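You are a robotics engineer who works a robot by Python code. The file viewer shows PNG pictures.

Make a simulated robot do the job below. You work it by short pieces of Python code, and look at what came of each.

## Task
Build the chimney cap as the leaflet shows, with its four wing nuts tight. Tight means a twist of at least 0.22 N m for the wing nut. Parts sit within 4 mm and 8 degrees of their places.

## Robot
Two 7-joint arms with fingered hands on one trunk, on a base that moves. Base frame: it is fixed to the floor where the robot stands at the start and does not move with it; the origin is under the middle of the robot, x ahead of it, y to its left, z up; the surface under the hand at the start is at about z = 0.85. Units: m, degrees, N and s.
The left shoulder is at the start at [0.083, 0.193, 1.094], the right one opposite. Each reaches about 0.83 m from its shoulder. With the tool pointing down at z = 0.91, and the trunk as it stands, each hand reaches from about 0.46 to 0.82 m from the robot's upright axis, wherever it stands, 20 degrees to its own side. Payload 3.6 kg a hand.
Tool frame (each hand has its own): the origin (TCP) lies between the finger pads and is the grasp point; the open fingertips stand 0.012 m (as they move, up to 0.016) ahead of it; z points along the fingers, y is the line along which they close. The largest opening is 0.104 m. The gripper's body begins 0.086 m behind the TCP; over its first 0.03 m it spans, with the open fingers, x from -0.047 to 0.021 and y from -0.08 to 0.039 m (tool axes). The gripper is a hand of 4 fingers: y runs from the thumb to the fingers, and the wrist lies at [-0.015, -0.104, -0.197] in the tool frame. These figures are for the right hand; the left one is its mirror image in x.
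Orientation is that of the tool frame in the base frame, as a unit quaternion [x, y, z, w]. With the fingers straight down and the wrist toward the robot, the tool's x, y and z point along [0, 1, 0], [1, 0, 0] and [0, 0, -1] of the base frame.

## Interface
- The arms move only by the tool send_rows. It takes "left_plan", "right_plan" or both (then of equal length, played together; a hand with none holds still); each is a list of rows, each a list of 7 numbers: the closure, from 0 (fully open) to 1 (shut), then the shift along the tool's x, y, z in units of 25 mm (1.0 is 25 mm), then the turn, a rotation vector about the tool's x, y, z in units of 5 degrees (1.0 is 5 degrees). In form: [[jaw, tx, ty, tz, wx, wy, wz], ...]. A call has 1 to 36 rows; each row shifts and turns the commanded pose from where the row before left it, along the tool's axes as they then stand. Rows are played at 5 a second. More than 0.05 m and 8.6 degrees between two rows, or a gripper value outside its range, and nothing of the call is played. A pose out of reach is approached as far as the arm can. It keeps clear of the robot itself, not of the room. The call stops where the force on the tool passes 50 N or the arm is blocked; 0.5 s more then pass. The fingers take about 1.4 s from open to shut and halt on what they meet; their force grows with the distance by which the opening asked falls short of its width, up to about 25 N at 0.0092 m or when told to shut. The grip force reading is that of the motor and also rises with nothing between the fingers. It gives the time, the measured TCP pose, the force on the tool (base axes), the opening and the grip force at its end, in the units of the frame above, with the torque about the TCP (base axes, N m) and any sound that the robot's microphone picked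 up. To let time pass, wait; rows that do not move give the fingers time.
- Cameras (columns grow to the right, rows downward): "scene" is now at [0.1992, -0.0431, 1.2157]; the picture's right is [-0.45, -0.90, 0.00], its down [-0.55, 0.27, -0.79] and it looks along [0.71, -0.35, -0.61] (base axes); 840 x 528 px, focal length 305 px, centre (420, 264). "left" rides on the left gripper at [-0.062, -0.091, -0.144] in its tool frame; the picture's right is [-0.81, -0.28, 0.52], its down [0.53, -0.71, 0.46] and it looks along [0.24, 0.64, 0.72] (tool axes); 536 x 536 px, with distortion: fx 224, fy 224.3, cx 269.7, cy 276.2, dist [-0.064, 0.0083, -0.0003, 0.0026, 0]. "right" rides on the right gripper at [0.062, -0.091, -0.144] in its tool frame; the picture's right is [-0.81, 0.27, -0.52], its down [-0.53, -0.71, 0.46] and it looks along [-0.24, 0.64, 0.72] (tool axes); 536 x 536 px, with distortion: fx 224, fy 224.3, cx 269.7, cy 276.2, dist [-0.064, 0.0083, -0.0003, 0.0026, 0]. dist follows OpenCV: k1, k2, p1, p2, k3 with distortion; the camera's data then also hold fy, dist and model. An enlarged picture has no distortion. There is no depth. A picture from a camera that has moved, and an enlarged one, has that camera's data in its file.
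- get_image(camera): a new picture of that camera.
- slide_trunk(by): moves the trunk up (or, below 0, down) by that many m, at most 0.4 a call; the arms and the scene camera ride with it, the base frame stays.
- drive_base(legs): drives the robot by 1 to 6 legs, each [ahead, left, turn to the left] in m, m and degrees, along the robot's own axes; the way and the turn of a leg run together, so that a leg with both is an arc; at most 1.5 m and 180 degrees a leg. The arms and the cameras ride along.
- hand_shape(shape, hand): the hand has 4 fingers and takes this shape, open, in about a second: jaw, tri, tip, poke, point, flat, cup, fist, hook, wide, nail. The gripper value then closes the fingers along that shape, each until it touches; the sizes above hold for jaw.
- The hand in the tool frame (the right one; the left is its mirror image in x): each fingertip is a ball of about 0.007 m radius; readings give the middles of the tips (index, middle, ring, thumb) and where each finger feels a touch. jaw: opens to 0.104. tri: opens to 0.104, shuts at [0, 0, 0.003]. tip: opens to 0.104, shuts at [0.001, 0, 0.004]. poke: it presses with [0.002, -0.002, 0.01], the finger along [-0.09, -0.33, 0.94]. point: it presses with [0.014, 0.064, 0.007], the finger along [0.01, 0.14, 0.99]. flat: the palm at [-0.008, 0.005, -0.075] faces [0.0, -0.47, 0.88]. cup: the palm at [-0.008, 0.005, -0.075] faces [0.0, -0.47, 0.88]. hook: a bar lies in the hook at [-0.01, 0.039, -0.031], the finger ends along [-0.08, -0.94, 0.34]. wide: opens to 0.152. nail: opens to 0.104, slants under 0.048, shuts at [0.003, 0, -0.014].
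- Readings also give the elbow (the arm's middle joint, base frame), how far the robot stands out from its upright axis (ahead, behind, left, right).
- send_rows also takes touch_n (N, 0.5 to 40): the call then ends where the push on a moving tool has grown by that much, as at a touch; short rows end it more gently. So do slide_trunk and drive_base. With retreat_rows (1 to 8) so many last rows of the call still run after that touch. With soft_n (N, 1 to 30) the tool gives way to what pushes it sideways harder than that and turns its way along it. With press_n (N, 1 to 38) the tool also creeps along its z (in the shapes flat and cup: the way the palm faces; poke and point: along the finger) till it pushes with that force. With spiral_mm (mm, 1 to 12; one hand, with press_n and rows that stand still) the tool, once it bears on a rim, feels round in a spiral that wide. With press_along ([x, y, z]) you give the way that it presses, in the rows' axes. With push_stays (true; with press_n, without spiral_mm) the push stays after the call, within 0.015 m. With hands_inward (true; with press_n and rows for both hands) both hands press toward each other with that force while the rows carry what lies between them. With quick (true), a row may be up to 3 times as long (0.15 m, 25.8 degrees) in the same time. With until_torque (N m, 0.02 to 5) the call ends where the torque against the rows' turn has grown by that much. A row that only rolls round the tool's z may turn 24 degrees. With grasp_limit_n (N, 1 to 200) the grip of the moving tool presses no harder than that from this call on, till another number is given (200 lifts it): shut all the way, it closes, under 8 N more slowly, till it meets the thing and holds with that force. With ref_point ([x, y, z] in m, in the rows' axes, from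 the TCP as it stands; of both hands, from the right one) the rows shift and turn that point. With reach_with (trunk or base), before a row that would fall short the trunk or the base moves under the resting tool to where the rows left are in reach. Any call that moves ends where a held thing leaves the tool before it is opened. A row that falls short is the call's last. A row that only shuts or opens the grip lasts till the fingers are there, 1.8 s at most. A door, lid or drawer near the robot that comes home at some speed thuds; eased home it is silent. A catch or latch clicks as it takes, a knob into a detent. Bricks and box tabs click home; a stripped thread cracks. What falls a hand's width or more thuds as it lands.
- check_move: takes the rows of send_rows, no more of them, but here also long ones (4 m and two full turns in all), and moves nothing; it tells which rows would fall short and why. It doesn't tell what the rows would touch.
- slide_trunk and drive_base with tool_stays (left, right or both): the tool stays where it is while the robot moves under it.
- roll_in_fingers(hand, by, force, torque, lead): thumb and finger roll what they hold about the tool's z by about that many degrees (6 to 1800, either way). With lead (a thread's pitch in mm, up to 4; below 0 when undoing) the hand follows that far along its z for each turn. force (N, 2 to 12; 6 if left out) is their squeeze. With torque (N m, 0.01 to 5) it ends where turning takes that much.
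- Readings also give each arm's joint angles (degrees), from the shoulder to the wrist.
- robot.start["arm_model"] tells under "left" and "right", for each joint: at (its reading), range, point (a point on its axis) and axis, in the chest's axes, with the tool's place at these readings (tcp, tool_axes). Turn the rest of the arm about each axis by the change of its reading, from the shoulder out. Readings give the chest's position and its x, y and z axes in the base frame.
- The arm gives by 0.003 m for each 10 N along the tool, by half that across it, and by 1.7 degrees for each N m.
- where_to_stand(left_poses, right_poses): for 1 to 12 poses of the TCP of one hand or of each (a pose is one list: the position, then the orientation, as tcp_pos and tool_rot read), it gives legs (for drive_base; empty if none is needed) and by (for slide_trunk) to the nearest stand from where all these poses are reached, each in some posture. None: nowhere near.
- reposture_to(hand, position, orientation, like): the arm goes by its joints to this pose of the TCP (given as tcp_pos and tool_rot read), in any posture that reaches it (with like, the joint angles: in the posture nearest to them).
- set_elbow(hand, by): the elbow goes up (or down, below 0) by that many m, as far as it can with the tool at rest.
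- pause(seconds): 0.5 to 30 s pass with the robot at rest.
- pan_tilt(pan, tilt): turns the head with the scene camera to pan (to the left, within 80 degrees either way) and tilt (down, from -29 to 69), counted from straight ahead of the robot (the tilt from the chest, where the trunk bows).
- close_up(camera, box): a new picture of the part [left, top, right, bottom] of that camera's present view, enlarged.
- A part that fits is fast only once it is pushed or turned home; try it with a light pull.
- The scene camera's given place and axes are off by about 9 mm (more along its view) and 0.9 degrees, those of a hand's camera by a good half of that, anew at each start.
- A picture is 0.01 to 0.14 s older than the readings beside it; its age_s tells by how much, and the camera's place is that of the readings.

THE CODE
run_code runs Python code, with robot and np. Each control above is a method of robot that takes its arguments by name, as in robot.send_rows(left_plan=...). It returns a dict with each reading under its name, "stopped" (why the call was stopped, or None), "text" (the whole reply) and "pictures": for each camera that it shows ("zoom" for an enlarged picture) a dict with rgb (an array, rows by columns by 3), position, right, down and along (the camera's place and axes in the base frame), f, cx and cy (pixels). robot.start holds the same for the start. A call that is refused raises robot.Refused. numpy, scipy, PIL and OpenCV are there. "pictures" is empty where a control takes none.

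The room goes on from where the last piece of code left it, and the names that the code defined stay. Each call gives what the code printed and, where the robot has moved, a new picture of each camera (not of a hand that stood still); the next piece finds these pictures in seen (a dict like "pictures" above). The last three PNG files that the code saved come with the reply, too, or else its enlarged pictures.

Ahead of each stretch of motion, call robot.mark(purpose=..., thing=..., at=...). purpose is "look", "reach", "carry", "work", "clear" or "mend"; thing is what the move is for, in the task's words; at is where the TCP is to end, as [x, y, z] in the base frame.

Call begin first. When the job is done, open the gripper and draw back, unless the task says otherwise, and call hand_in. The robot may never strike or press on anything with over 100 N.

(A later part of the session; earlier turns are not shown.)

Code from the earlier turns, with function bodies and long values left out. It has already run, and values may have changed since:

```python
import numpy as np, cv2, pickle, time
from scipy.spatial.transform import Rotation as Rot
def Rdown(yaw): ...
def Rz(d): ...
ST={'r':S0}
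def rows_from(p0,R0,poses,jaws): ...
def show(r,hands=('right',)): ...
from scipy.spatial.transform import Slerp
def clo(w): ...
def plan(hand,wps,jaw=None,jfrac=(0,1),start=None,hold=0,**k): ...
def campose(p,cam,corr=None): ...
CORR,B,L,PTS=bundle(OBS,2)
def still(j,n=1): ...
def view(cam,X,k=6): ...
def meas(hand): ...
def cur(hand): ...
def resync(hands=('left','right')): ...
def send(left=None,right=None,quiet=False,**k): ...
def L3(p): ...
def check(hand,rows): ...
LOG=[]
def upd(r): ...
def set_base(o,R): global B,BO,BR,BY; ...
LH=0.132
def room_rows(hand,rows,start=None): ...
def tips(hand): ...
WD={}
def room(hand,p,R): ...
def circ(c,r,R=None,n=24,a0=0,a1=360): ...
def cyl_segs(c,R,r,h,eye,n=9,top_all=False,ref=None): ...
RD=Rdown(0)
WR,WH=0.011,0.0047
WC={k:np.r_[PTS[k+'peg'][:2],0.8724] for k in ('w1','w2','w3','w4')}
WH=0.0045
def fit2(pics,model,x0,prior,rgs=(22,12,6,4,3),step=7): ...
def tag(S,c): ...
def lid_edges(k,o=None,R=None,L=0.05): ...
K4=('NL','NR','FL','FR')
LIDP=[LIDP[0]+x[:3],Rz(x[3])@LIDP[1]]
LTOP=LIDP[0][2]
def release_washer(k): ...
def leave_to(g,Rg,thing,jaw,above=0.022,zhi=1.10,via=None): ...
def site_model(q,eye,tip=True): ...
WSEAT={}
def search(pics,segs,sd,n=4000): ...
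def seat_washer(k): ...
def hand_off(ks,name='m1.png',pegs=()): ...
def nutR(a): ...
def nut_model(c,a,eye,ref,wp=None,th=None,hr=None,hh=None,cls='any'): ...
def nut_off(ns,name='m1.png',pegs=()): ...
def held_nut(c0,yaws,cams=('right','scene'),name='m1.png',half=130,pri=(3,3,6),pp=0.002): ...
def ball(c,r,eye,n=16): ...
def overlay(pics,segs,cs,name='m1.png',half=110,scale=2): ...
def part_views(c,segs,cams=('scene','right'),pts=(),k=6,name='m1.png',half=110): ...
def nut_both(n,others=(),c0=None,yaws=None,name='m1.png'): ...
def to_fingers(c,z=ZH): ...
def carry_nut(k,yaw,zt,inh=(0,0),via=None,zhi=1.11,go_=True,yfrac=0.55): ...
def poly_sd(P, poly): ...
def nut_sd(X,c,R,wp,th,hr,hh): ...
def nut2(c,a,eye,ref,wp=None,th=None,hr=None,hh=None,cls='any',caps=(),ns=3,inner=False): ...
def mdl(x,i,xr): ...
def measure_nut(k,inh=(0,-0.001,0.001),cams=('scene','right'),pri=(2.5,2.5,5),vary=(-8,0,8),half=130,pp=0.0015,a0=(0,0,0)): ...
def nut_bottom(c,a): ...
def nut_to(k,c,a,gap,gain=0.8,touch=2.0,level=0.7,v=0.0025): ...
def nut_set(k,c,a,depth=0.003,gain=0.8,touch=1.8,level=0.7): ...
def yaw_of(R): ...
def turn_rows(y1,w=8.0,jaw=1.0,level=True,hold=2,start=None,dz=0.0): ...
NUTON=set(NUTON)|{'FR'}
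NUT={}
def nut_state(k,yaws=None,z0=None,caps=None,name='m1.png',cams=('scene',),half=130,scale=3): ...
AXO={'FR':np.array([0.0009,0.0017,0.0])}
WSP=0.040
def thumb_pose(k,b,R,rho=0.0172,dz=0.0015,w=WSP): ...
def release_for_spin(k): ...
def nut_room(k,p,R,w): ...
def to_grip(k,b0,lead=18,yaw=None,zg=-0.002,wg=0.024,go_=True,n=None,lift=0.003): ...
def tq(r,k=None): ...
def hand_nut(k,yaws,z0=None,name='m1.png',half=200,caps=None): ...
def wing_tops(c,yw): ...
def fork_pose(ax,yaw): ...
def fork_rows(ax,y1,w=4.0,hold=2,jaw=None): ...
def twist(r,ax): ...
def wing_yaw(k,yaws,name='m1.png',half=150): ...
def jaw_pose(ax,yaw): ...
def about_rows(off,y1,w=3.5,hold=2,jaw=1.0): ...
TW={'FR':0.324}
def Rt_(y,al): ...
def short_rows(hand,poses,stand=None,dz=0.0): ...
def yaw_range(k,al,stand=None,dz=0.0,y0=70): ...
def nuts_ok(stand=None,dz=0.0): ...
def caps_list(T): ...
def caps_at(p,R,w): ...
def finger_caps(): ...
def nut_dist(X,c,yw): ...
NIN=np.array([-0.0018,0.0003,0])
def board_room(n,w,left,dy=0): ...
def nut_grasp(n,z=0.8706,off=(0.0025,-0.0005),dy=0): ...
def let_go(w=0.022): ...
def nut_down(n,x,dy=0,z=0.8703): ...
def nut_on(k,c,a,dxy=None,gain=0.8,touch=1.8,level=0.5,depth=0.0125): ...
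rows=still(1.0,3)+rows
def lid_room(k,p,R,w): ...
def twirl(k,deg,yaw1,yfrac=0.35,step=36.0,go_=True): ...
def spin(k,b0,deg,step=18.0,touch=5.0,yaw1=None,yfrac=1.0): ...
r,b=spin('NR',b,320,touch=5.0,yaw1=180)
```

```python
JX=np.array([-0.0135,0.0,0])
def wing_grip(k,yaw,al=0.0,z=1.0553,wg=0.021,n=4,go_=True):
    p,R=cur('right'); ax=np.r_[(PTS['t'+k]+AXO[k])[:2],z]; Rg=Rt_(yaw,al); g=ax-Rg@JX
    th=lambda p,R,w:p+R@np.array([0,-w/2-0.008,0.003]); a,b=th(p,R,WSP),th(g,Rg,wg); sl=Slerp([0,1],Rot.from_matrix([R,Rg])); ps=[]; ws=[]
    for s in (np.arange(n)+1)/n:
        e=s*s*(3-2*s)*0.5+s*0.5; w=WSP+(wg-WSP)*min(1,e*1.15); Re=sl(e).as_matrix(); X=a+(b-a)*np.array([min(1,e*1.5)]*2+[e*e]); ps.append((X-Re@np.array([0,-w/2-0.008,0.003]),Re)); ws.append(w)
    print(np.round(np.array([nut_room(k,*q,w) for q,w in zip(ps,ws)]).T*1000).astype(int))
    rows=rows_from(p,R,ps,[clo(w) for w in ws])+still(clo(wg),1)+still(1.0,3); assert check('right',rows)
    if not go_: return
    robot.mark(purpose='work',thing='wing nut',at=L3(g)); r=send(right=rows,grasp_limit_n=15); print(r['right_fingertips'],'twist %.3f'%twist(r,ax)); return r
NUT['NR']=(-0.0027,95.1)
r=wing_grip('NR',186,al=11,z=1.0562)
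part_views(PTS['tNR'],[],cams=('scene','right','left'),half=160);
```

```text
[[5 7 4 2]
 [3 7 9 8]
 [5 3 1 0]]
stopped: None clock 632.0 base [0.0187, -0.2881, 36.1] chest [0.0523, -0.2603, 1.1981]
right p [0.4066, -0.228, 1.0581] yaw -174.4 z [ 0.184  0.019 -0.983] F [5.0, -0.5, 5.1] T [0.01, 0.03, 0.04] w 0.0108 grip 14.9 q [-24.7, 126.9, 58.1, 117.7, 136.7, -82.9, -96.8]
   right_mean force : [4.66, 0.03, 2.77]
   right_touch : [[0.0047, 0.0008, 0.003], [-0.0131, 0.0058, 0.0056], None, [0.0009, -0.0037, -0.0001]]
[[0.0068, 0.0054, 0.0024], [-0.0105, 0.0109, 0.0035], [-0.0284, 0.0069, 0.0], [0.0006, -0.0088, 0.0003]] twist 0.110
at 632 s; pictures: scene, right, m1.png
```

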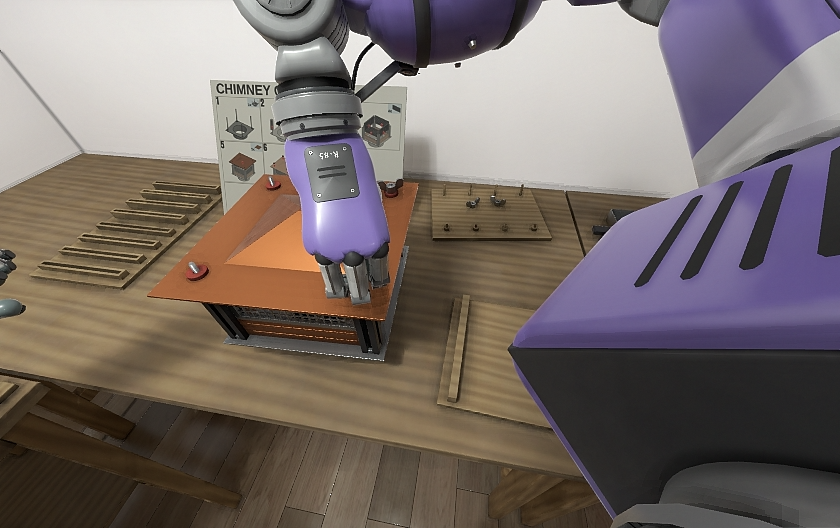

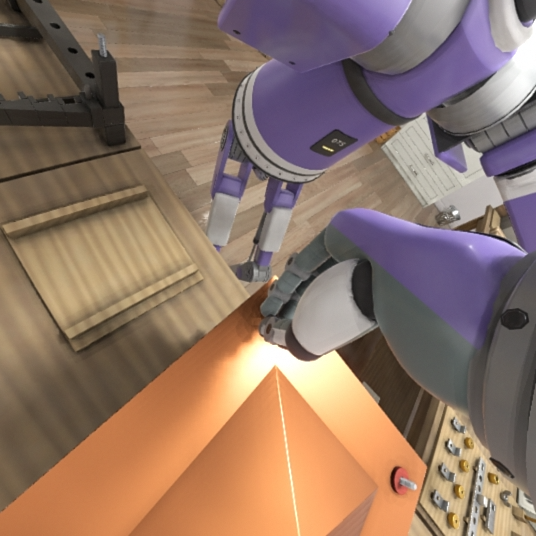

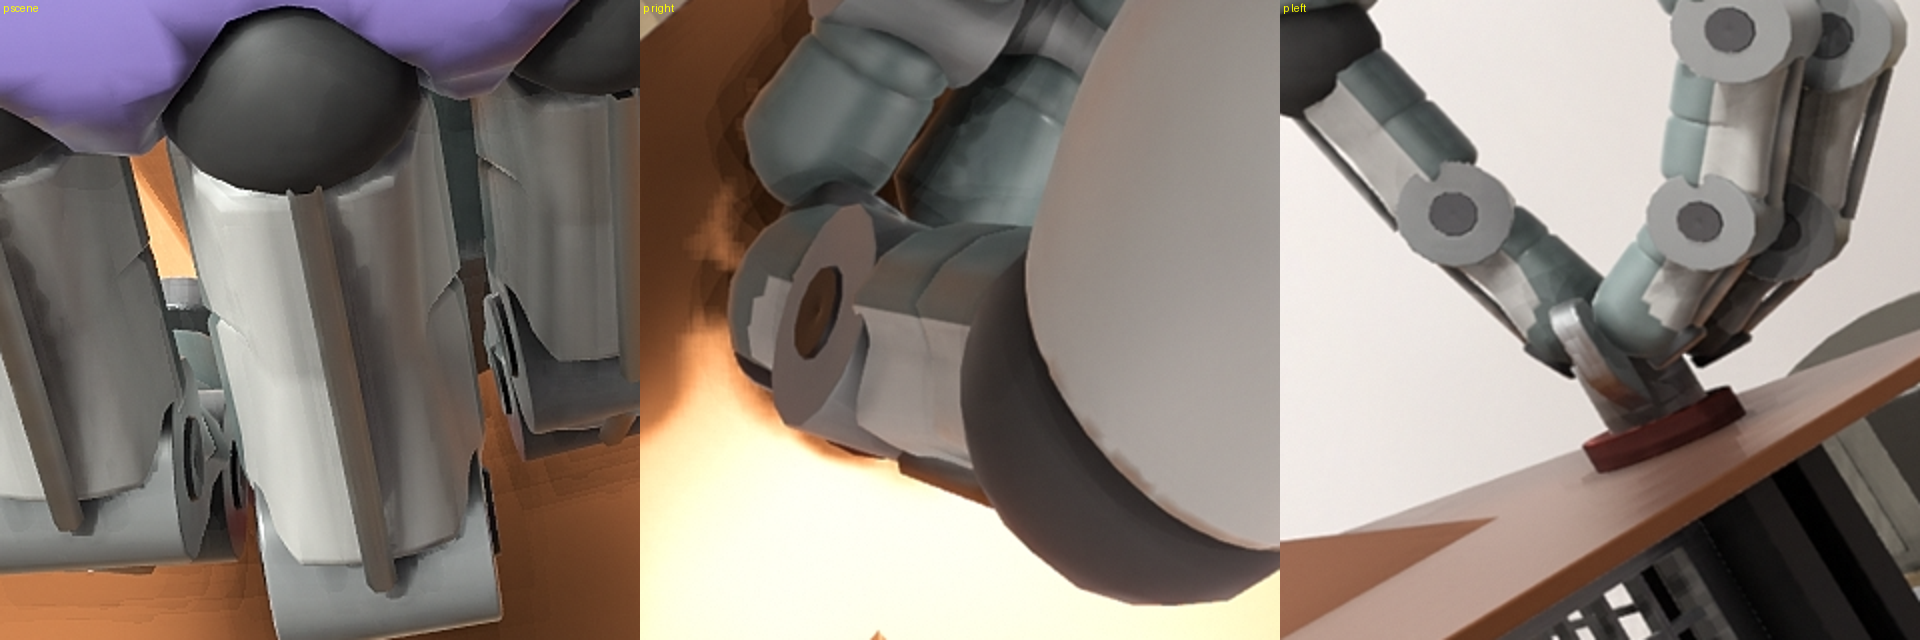

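```python
def tighten_rows(off,deg,shift=(0,0,0),w=5.0,hold=1):
    p,R=cur('right'); ax=p+R@np.array(off); n=int(np.ceil(deg/w))+1; u=np.r_[0.5,np.ones(n-2),0.5]; u=np.cumsum(u)/u.sum(); sh=np.array(shift,float)
    ps=[(ax+Rz(-deg*s)@(p+sh*min(1,(i+1)/4)-ax),Rz(-deg*s)@R) for i,s in enumerate(u)]
    return rows_from(p,R,ps,[1.0]*n)+still(1.0,hold),ax
p,R=cur('right'); rows,ax=tighten_rows((-0.015,-0.0012,0),170,shift=(0.0006,0,-0.0015)); print(len(rows),ax,room_rows('right',rows).min(1)); assert check('right',rows)
r=send(right=rows,until_torque=0.31,grasp_limit_n=22); print(r['right_fingertips'],'twist %.3f'%twist(r,ax))
part_views(PTS['tNR'],[],cams=('scene','right','left'),half=160);
```

```text
36 [ 0.407  -0.2118  1.0569] [  2   7 320 332]
stopped: stopped in row 29 (right hand): the torque grew by the amount asked; the commanded pose is now the measured one clock 640.6 base [0.0187, -0.288, 36.1] chest [0.0512, -0.2609, 1.1981]
right p [0.3951, -0.2034, 1.0573] yaw 47.4 z [-0.119 -0.131 -0.984] F [0.6, -1.6, 1.9] T [0.05, -0.04, 0.23] w 0.0068 grip 21.9 q [5.8, 131.4, 33.5, 143.6, 91.4, -51.3, 70.6]
   right_touch : [[0.0047, 0.0, 0.0032], [-0.0144, 0.008, 0.0076], [-0.0294, 0.0043, 0.0032], [0.0012, -0.004, 0.0006]]
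   stopped in row 29 (right hand) : the torque grew by the amount asked; the commanded pose is now the measured one
[[0.0053, 0.0044, 0.0015], [-0.0095, 0.0127, 0.0028], [-0.0287, 0.0097, 0.0013], [-0.0002, -0.0086, 0.0024]] twist 0.244
at 641 s; pictures: scene, right, m1.png
```

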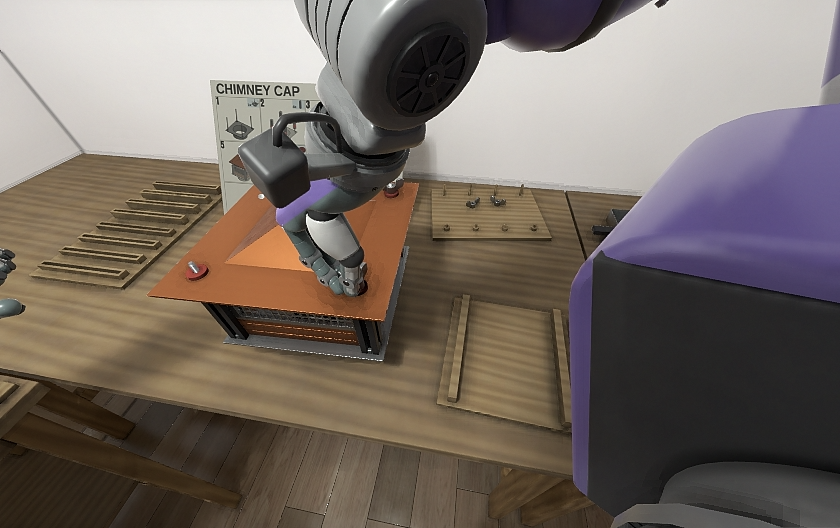

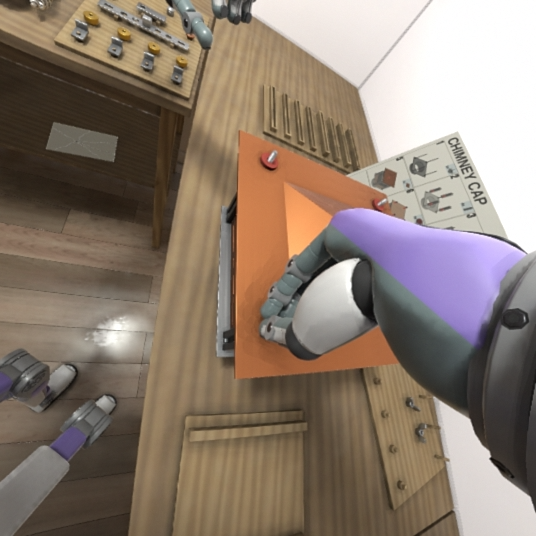

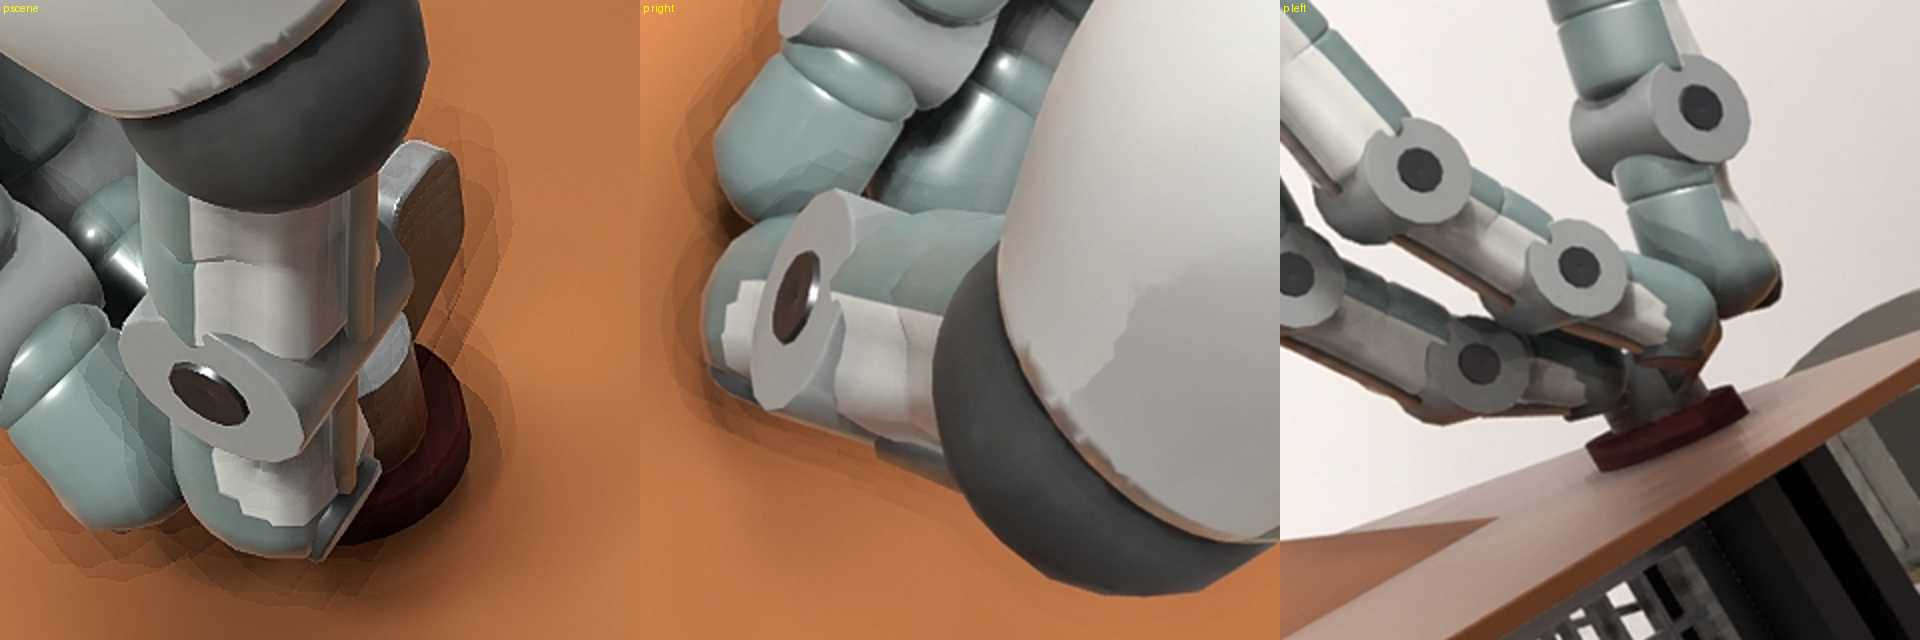

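```python
rows,ax=tighten_rows((-0.015,-0.0012,0),27,w=4.0,hold=2); assert check('right',rows)
r=send(right=rows,until_torque=0.22); print(r['right_fingertips'],'twist %.3f'%twist(r,ax))
nut_state('NR',z0=-0.003,yaws=np.arange(105,140,5),half=160,scale=2,cams=('scene','left'));
```

```text
stopped: None clock 644.5 base [0.0187, -0.2881, 36.1] chest [0.051, -0.261, 1.1971]
right p [0.4005, -0.1998, 1.0593] yaw 20.4 z [-0.171 -0.065 -0.983] F [-1.9, -3.6, 0.7] T [0.05, -0.13, 0.42] w 0.0072 grip 22.5 q [-2.1, 135.1, 43.9, 142.5, 90.8, -66.5, 101.4]
   right_mean force : [-2.0, -2.32, 1.18]
   right_touch : [[0.0044, -0.0008, 0.0024], [-0.0128, 0.0087, 0.0077], [-0.0289, 0.0058, 0.0031], [0.0011, -0.0046, 0.0012]]
[[0.006, 0.0034, 0.0018], [-0.01, 0.0113, 0.004], [-0.028, 0.0098, 0.002], [0.0002, -0.0087, 0.0023]] twist 0.460
edges per picture {0: 176, 1: 50} within 1.5 px 216/226
NR hub top over rod tip mm -2.83 gap to washer mm -0.16 wing yaw 121.6 view off [-0.   0.4 -0.1  0.4 -0.  -0.2]
at 645 s; pictures: scene, right, m1.png
```

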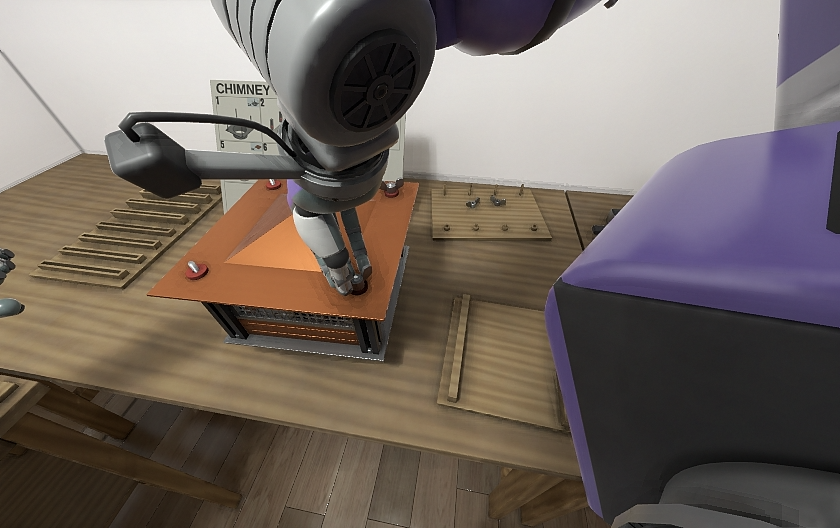

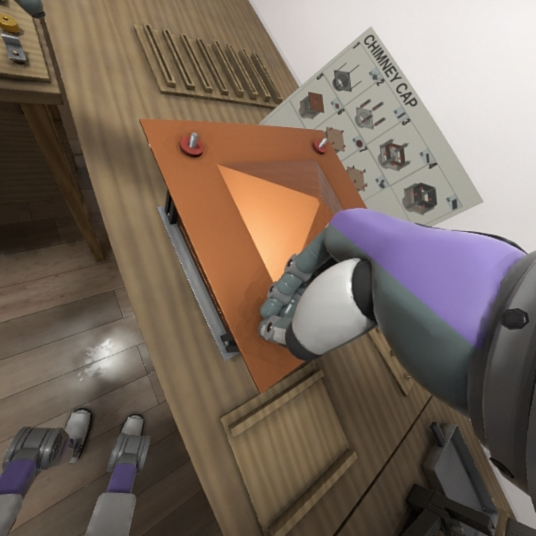

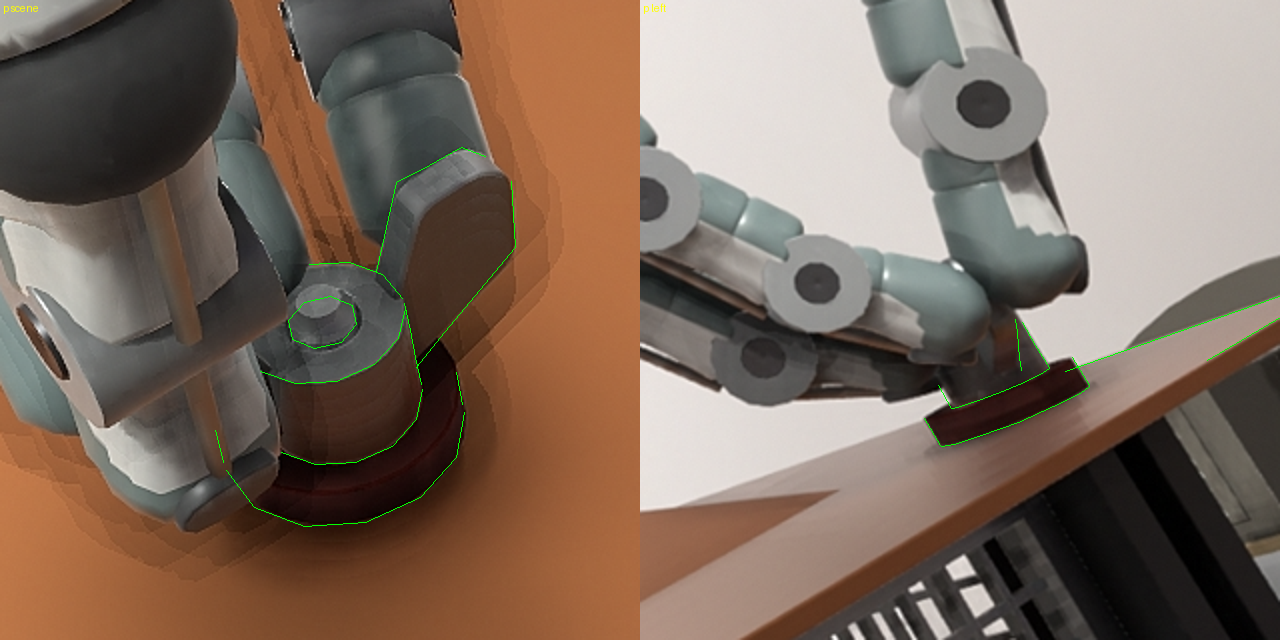

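```python
TW['NR']=0.42
for w in (0.018,0.020,0.022):
    print(w,{dy:board_room('n2',w,('n2','n4'),dy) for dy in (-8,0,8)})
print(BO,LIDP,LH,LTOP)
print([l for t_ in LOG[-30:] if t_ for l in t_.split('\n') if 'sound' in l or 'hear' in l or 'click' in l or 'crack' in l])
```

```text
0.018 {-8: {'n2': np.float64(2.9), 'n4': np.float64(22.5), 'pegs': np.float64(6.6)}, 0: {'n2': np.float64(2.9), 'n4': np.float64(26.8), 'pegs': np.float64(3.1)}, 8: {'n2': np.float64(2.9), 'n4': np.float64(31.0), 'pegs': np.float64(1.2)}}
0.02 {-8: {'n2': np.float64(3.9), 'n4': np.float64(23.2), 'pegs': np.float64(5.9)}, 0: {'n2': np.float64(3.9), 'n4': np.float64(27.6), 'pegs': np.float64(2.1)}, 8: {'n2': np.float64(3.9), 'n4': np.float64(31.9), 'pegs': np.float64(0.4)}}
0.022 {-8: {'n2': np.float64(4.9), 'n4': np.float64(24.0), 'pegs': np.float64(5.1)}, 0: {'n2': np.float64(4.9), 'n4': np.float64(28.4), 'pegs': np.float64(1.2)}, 8: {'n2': np.float64(4.9), 'n4': np.float64(32.8), 'pegs': np.float64(-0.4)}}
[ 0.5237 -0.1485  0.916 ] [array([ 0.5233, -0.1489,  1.0392]), array([[ 0.272 ,  0.9623,  0.    ],
       [ 0.9623, -0.272 ,  0.    ],
       [ 0.    ,  0.    , -1.    ]])] 0.132 1.039202598331502
[]
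at 645 s; pictures: none, as the robot has not moved
```

```python
r=let_go(); print(r['right_width'],r['clock'])
g,Rg=nut_grasp('n2',off=(0.0008,-0.0002),dy=-6); r=leave_to(g,Rg,'wing nut',clo(0.022),above=0.034)
def nut_off(ns,name='m1.png',pegs=()):
    C=[PTS[n+'top'] for n in ns]+[WC[k] for k in pegs]; caps=finger_caps()
    pics=[('right',view('right',c,4.5)) for c in C]; eye=campose(pics[0][1],'right')[0]; m=len(ns)
    def mdl(x,i,xr):
        if i>=m: return tag(circ(C[i]+x[:3]+[0,0,0.0025],0.0026,RD,6),'any')
        return nut2(C[i]+x[:3],(0,0,WD[ns[i]]+x[3+i]),eye,(C[i]+xr[:3],(0,0,WD[ns[i]]+xr[3+i])),caps=caps)
    x0=np.zeros(3+m); d,_=search(pics,[[s[:2] for s in mdl(x0,i,x0)] for i in range(len(C))],np.array([0.002,0.002,0.0004])); x0[:3]=d
    x,sd=fit2(pics,mdl,x0,np.r_[0.0015,0.0015,0.0004,[3]*m],rgs=(7,5,4,3))
    overlay(pics,[[s[:2] for s in mdl(x,i,x)] for i in range(len(C))],C,name,half=100)
    print('offset mm',np.round(x[:3]*1000,1),'wing turn',np.round(x[3:],1)); return x
x=nut_off(['n2'],name='m2.png',pegs=('w1',) if False else ())
nut_state('NR',yaws=np.arange(110,135,5),caps=[],half=140,scale=2,cams=('scene','left'));
```

```text
0.0248 645.8
23 room 36 42 97 201
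stopped: None clock 650.5 base [0.0187, -0.288, 36.1] chest [0.0518, -0.2603, 1.1947]
right p [0.7817, -0.4673, 0.9042] yaw 17.2 z [ 0.002 -0.004 -1.   ] F [0.0, -0.1, 0.2] T [0.01, -0.01, -0.01] w 0.0252 grip 0.0 q [-26.7, 106.7, 21.5, 70.8, 105.0, -26.5, 10.6]
   right_mean force : [-0.19, -0.22, -0.07]
edges per picture {0: 83} within 1.5 px 73/83
offset mm [ 0.1  0.6 -0.1] wing turn [-0.5]
edges per picture {0: 229, 1: 86} within 1.5 px 284/315
NR hub top over rod tip mm -3.01 gap to washer mm -0.34 wing yaw 122.4 view off [ 0.1  0.3 -0.   0.3  0.1  0. ]
at 651 s; pictures: scene, right, m2.png, m1.png
```

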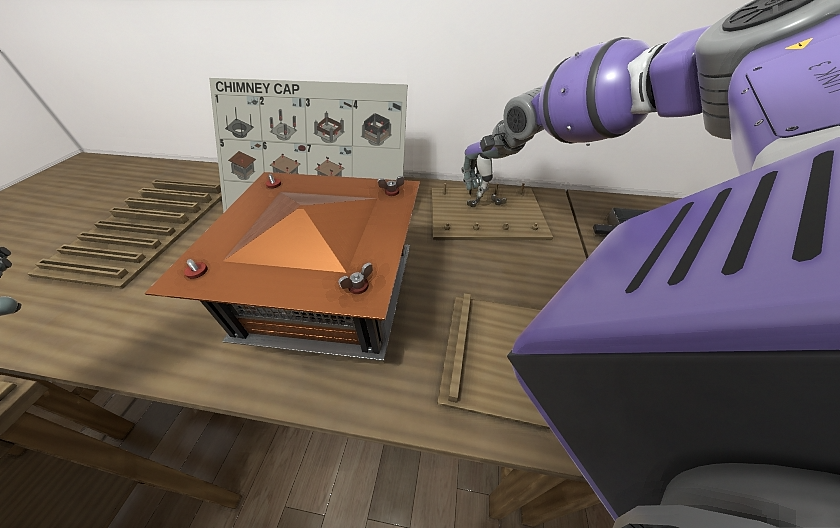

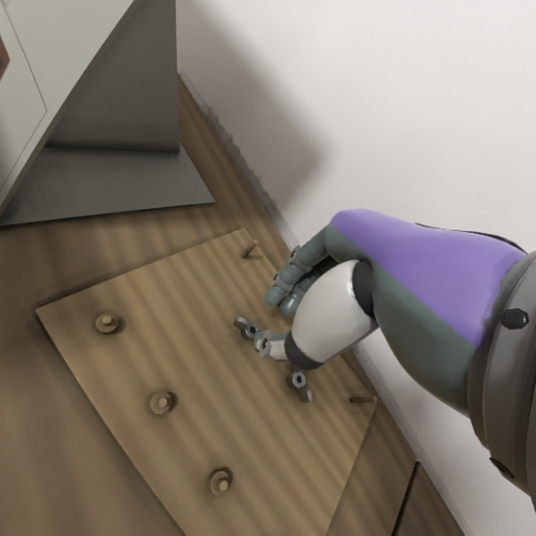

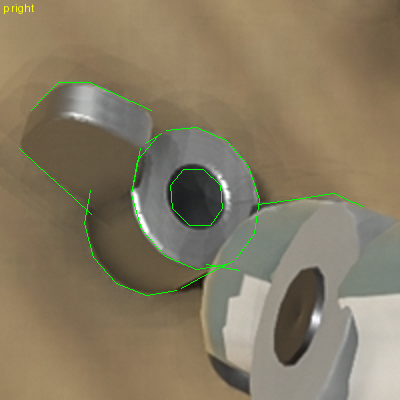

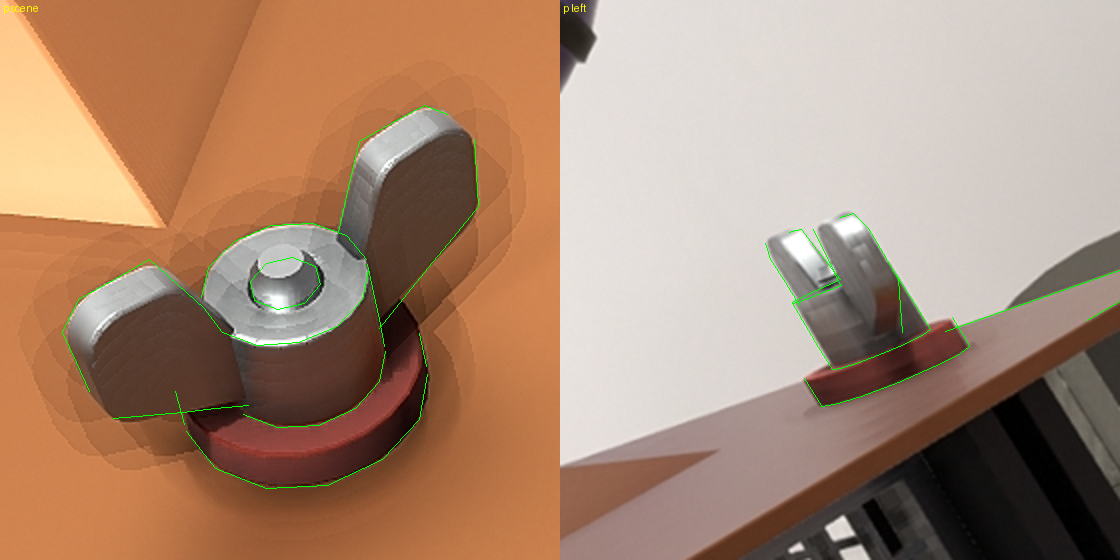

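```python
def nut_pick(n,x,dy=0):
    r=nut_down(n,x,dy,z=0.8700); p,R=meas('right')
    if p[2]>0.8735: print('stopped high'); return r
    c,a=held_nut(p+R@NIN+[0,0,0.001],[WD[n]],pri=(0.1,0.1,4),half=130,name='m2.png'); e=R.T@(c-p); e=e-e[2]*np.array([-0.43,0.63,1]); d=np.clip(0.6*(e-NIN)[:2],-0.0012,0.0012); d[np.abs(d)<0.0005]=0
    dz=0 if r.get('right_touch') or r.get('stopped') else 0.0006
    r=send(right=([[clo(0.022),d[0]/0.025,d[1]/0.025,dz/0.025,0,0,0]] if dz or d.any() else [])+still(1.0,3),grasp_limit_n=7.5); print(r['right_fingertips'])
    part_views(meas('right')[0],[],cams=('scene','right'),half=130); return r
r=nut_pick('n2',x,-6)
```

```text
goal [ 0.7825 -0.4646  0.87  ]
stopped: stopped in row 12 (right hand): the force on the tool changed by as much as was asked; the commanded pose now lies on the row's line, as far along as the tool got clock 653.5 base [0.0187, -0.288, 36.1] chest [0.0517, -0.2603, 1.1947]
right p [0.7794, -0.4666, 0.8701] yaw 17.2 z [ 0.002 -0.004 -1.   ] F [0.1, -0.3, 0.0] T [-0.02, 0.01, -0.01] w 0.0228 grip 9.0 q [-35.9, 108.4, 24.0, 68.8, 108.9, -20.7, 9.2]
   right_touch : [[0.0025, 0.0076, 0.0019], None, None, [0.0007, -0.0037, 0.0005]]
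   stopped in row 12 (right hand) : the force on the tool changed by as much as was asked; the commanded pose now lies on the row's line, as far along as the tool got
miss mm [-1.  -3.5 -0.1] [[0.0053, 0.0125, 0.0018], [-0.0107, 0.0159, 0.0025], [-0.0282, 0.0183, -0.0003], [0.0012, -0.0098, 0.0005]]
edges per picture {0: 75} within 1.5 px 59/75
in hand [-3.4  1.2 -1.3] angles [  0.    0.  114.6]
stopped: stopped in row 2 (right hand): the held thing left the tool; the commanded pose is now the measured one clock 654.5 base [0.0187, -0.2881, 36.1] chest [0.0516, -0.2603, 1.1947]
right p [0.7818, -0.4671, 0.8721] yaw 17.2 z [ 0.003 -0.002 -1.   ] F [0.5, 0.4, 1.8] T [0.02, 0.0, 0.03] w 0.0082 grip 0.1 q [-36.2, 108.3, 24.5, 68.4, 109.4, -20.8, 8.4]
   right_touch : [[0.009, 0.0131, 0.0121], [-0.0099, 0.0061, 0.0041], None, [-0.0023, -0.0062, 0.0031]]
   stopped in row 2 (right hand) : the held thing left the tool; the commanded pose is now the measured one
[[0.0062, 0.0127, 0.0045], [-0.0108, 0.0108, 0.0037], [-0.0282, 0.0073, -0.0008], [0.0002, -0.0138, 0.0031]]
at 654 s; pictures: scene, right, m2.png, m1.png
```

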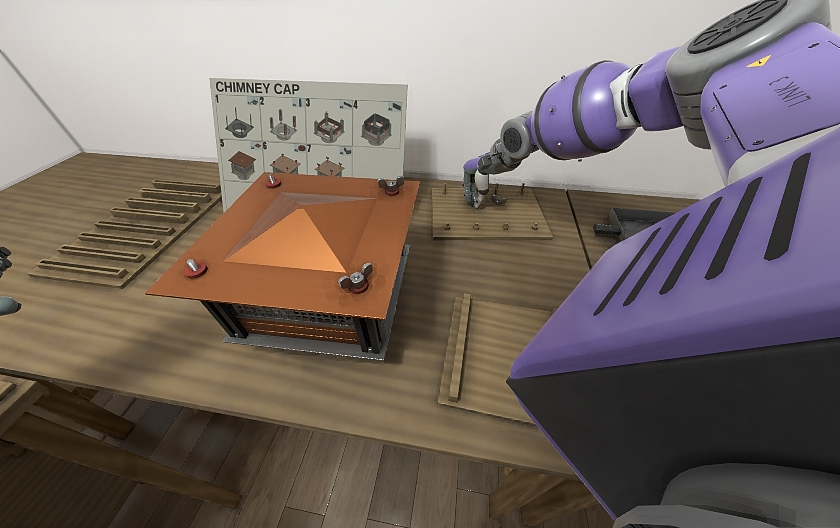

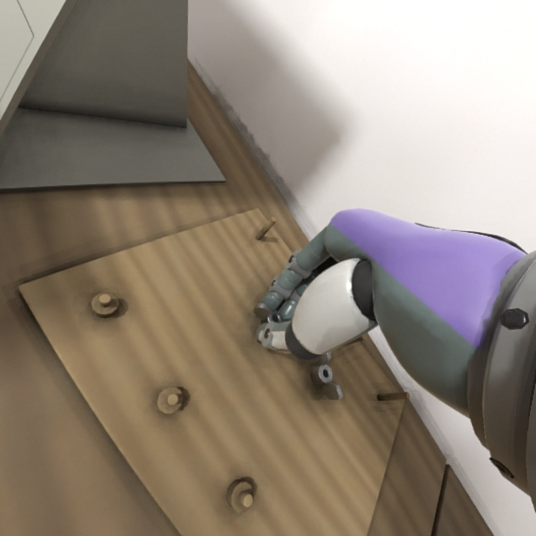

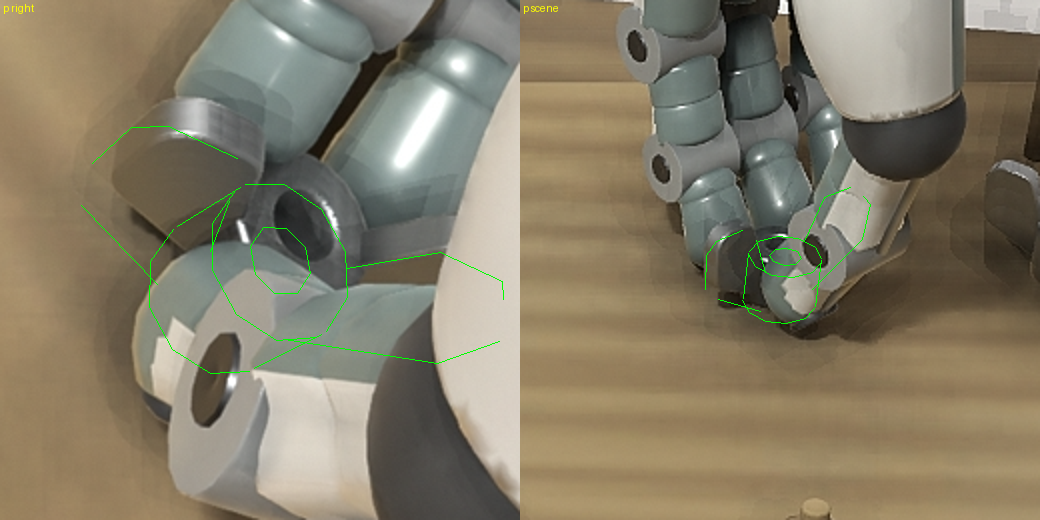

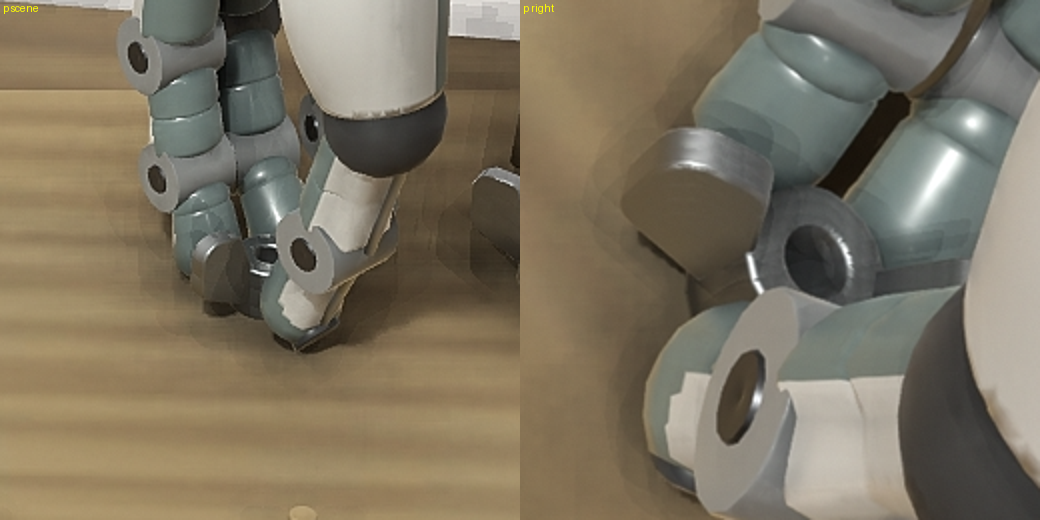

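```python
r=send(right=still(1.0,3),grasp_limit_n=7.5); print(r['right_fingertips'])
p,R=meas('right'); part_views(p,[],cams=('scene','right'),half=130);
```

```text
stopped: None clock 655.3 base [0.0187, -0.2881, 36.1] chest [0.0517, -0.2603, 1.1947]
right p [0.7816, -0.4675, 0.8717] yaw 17.2 z [ 0.003 -0.002 -1.   ] F [0.6, -0.5, 1.8] T [0.0, -0.02, -0.02] w 0.007 grip 6.5 q [-36.2, 108.3, 24.5, 68.4, 109.4, -20.8, 8.4]
   right_mean force : [0.4, 0.11, 2.02]
   right_touch : [[0.0048, 0.0073, 0.0074], [-0.0095, 0.0057, 0.0041], None, [-0.001, -0.0047, 0.0033]]
[[0.0065, 0.0097, 0.0037], [-0.0109, 0.01, 0.004], [-0.0278, 0.0044, 0.0], [0.001, -0.0109, 0.0022]]
at 655 s; pictures: scene, m1.png
```

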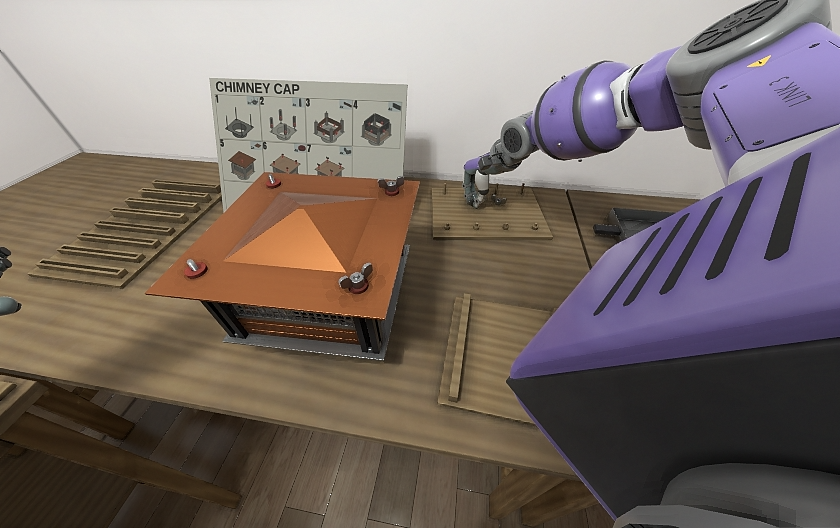

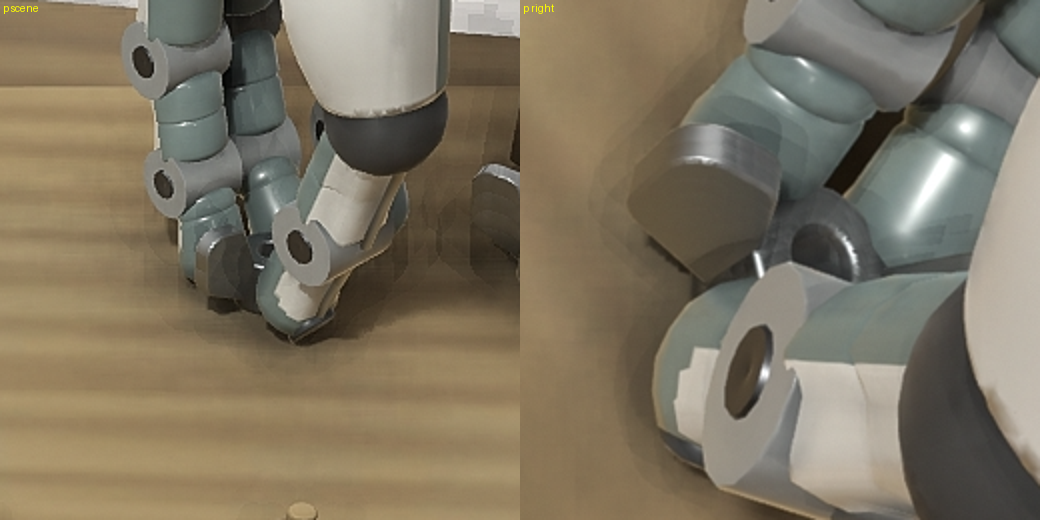

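```python
b0=np.array(ST['r']['robot x, y, heading']); B0=np.r_[b0[:2],0]; DH=20.0
hov=np.r_[PTS['tFL'][:2],1.097]-Rdown(95)@np.array([-0.002,0.001,0]); pre=B0+Rz(-DH)@(hov-B0)
arc=np.array([room('right',B0+Rz(-a_)@(hov-B0),Rdown(95-a_)) for a_ in np.linspace(0,DH,9)]); print('arc room',np.round(arc.min(0)*1000))
print('at FL',{y:np.round(np.array(room('right',PTS['tFL']-Rdown(y)@JX,Rdown(y)))[2]*1000) for y in range(-30,181,30)})
p,R=cur('right'); s0=(p+[0,0,0.006],R)
rows=rows_from(p,R,[(p+[0,0,z],R) for z in (0.001,0.003,0.006)],[1.0]*3)
rows+=plan('right',[(p+[0,0,0.06],R),(pre*0.75+p*0.25+[0,0,0.05],Rdown(62)),(pre,Rdown(95-DH))],start=s0,v=0.032,acc=0.007,blend=[0.02,0.03,0])
rm=room_rows('right',rows); print(len(rows),rm.min(1)); assert check('right',rows) and rm.min()>15 and arc[:,2].min()>0.025
robot.mark(purpose='carry',thing='wing nut',at=L3(PTS['tFL']+[0,0,0.002]))
r=send(right=rows); assert not r['stopped']
r=upd(robot.drive_base(legs=[[0.0,0.0,DH]])); resync(); show(r,('right','left')); print(r.get('right_touch'),hov)
```

```text
arc room [ 47.  27. 101. 342.]
at FL {-30: np.float64(163.0), 0: np.float64(166.0), 30: np.float64(167.0), 60: np.float64(171.0), 90: np.float64(179.0), 120: np.float64(179.0), 150: np.float64(160.0), 180: np.float64(145.0)}
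18 [ 65  81  64 187]
stopped: None clock 659.4 base [0.0187, -0.2881, 36.1] chest [0.0517, -0.2603, 1.1947]
right p [0.6742, -0.3099, 1.0954] yaw 74.8 z [-0.    -0.002 -1.   ] F [0.1, 0.0, -0.8] T [-0.02, -0.02, 0.0] w 0.0071 grip 7.2 q [-9.5, 110.4, 38.0, 81.8, 128.4, -62.3, -39.0]
   right_touch : [[0.0036, 0.0064, 0.0042], [-0.008, 0.0065, 0.0038], None, [-0.0006, -0.0044, 0.0033]]
stopped: None clock 660.7 base [0.0143, -0.29, 56.5] chest [0.0396, -0.2478, 1.1941]
right p [0.6402, -0.0822, 1.0962] yaw 94.6 z [ 0.    -0.006 -1.   ] F [0.0, -0.1, 0.6] T [-0.03, -0.01, 0.0] w 0.0055 grip 5.1 q [-9.5, 110.5, 38.0, 81.8, 128.4, -62.3, -38.9]
left p [0.2473, 0.1934, 1.0965] yaw -33.8 z [ 0.622 -0.683 -0.382] F [-1.1, 0.0, 0.0] T [-0.02, 0.0, 0.0] w 0.0193 grip 0.1 q [108.0, 39.6, -96.7, 62.1, 16.8, 81.9, 78.5]
[[0.0038, 0.0054, 0.0038], [-0.0081, 0.0059, 0.0041], None, [-0.0009, -0.0062, 0.003]] [ 0.6391 -0.0837  1.097 ]
at 661 s; pictures: scene, right, left
```

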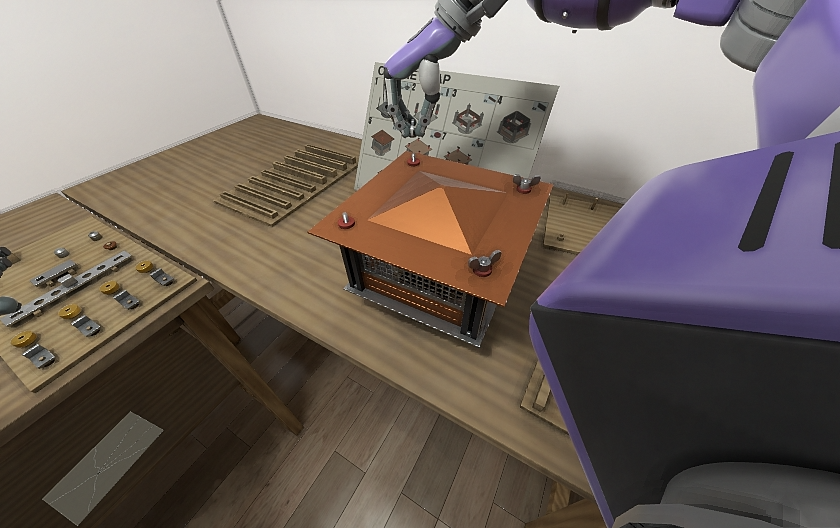

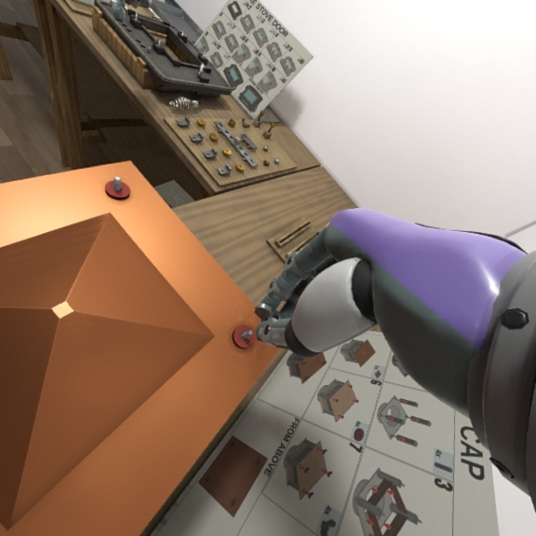

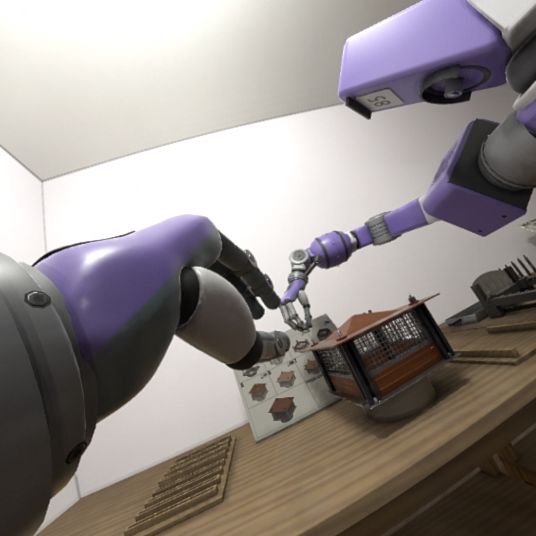

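```python
def full_site(q,eye):
    S=site_model(q,eye)
    if q in NUTON: S=tag(lid_edges(q),'lid')+tag(cyl_segs(WSEAT[q],RD,WR,WH,eye,n=6)[6:12],'wx')+nut2(PTS['t'+q]+[0,0,NUT[q][0]],(0,0,NUT[q][1]),eye,None)
    return S
def register(cam,ks,name='m1.png',k=6):
    pics=[(cam,view(cam,PTS['t'+q]-[0,0,0.008],k)) for q in ks]; eye=campose(pics[0][1],cam)[0]; S=[full_site(q,eye) for q in ks]; O=np.r_[BO[:2],LTOP]
    d=search(pics,[[s[:2] for s in S_] for S_ in S],0.002)[0]
    def mdl(x,i,xr):
        Q=Rot.from_rotvec(np.radians(x[3:])).as_matrix(); return [(O+Q@(a-O)+x[:3],O+Q@(b-O)+x[:3],c) for a,b,c in S[i]]
    x,sd=fit2(pics,mdl,np.r_[d,0,0,0],[0.002,0.002,0.001,0.15,0.15,0.5],rgs=(12,8,6,4))
    overlay(pics,[[s[:2] for s in mdl(x,i,x)] for i in range(len(ks))],[PTS['t'+q]-[0,0,0.008] for q in ks],name,half=110); print(cam,'cap seems shifted mm',np.round(x[:3]*1000,2),'turned',np.round(x[3:],2)); return x
xs=register('scene',K4); xr_=register('right',['NL','FL'],'m2.png',4.5)
```

```text
edges per picture {0: 92, 1: 166, 2: 65, 3: 131} within 1.5 px 418/454
scene cap seems shifted mm [ 1.05 -0.25 -0.03] turned [ 0.05 -0.03 -0.16]
edges per picture {0: 89, 1: 75} within 1.5 px 154/164
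right cap seems shifted mm [-0.13 -0.46  0.09] turned [ 0.43 -0.46 -0.31]
at 661 s; pictures: m1.png, m2.png
```

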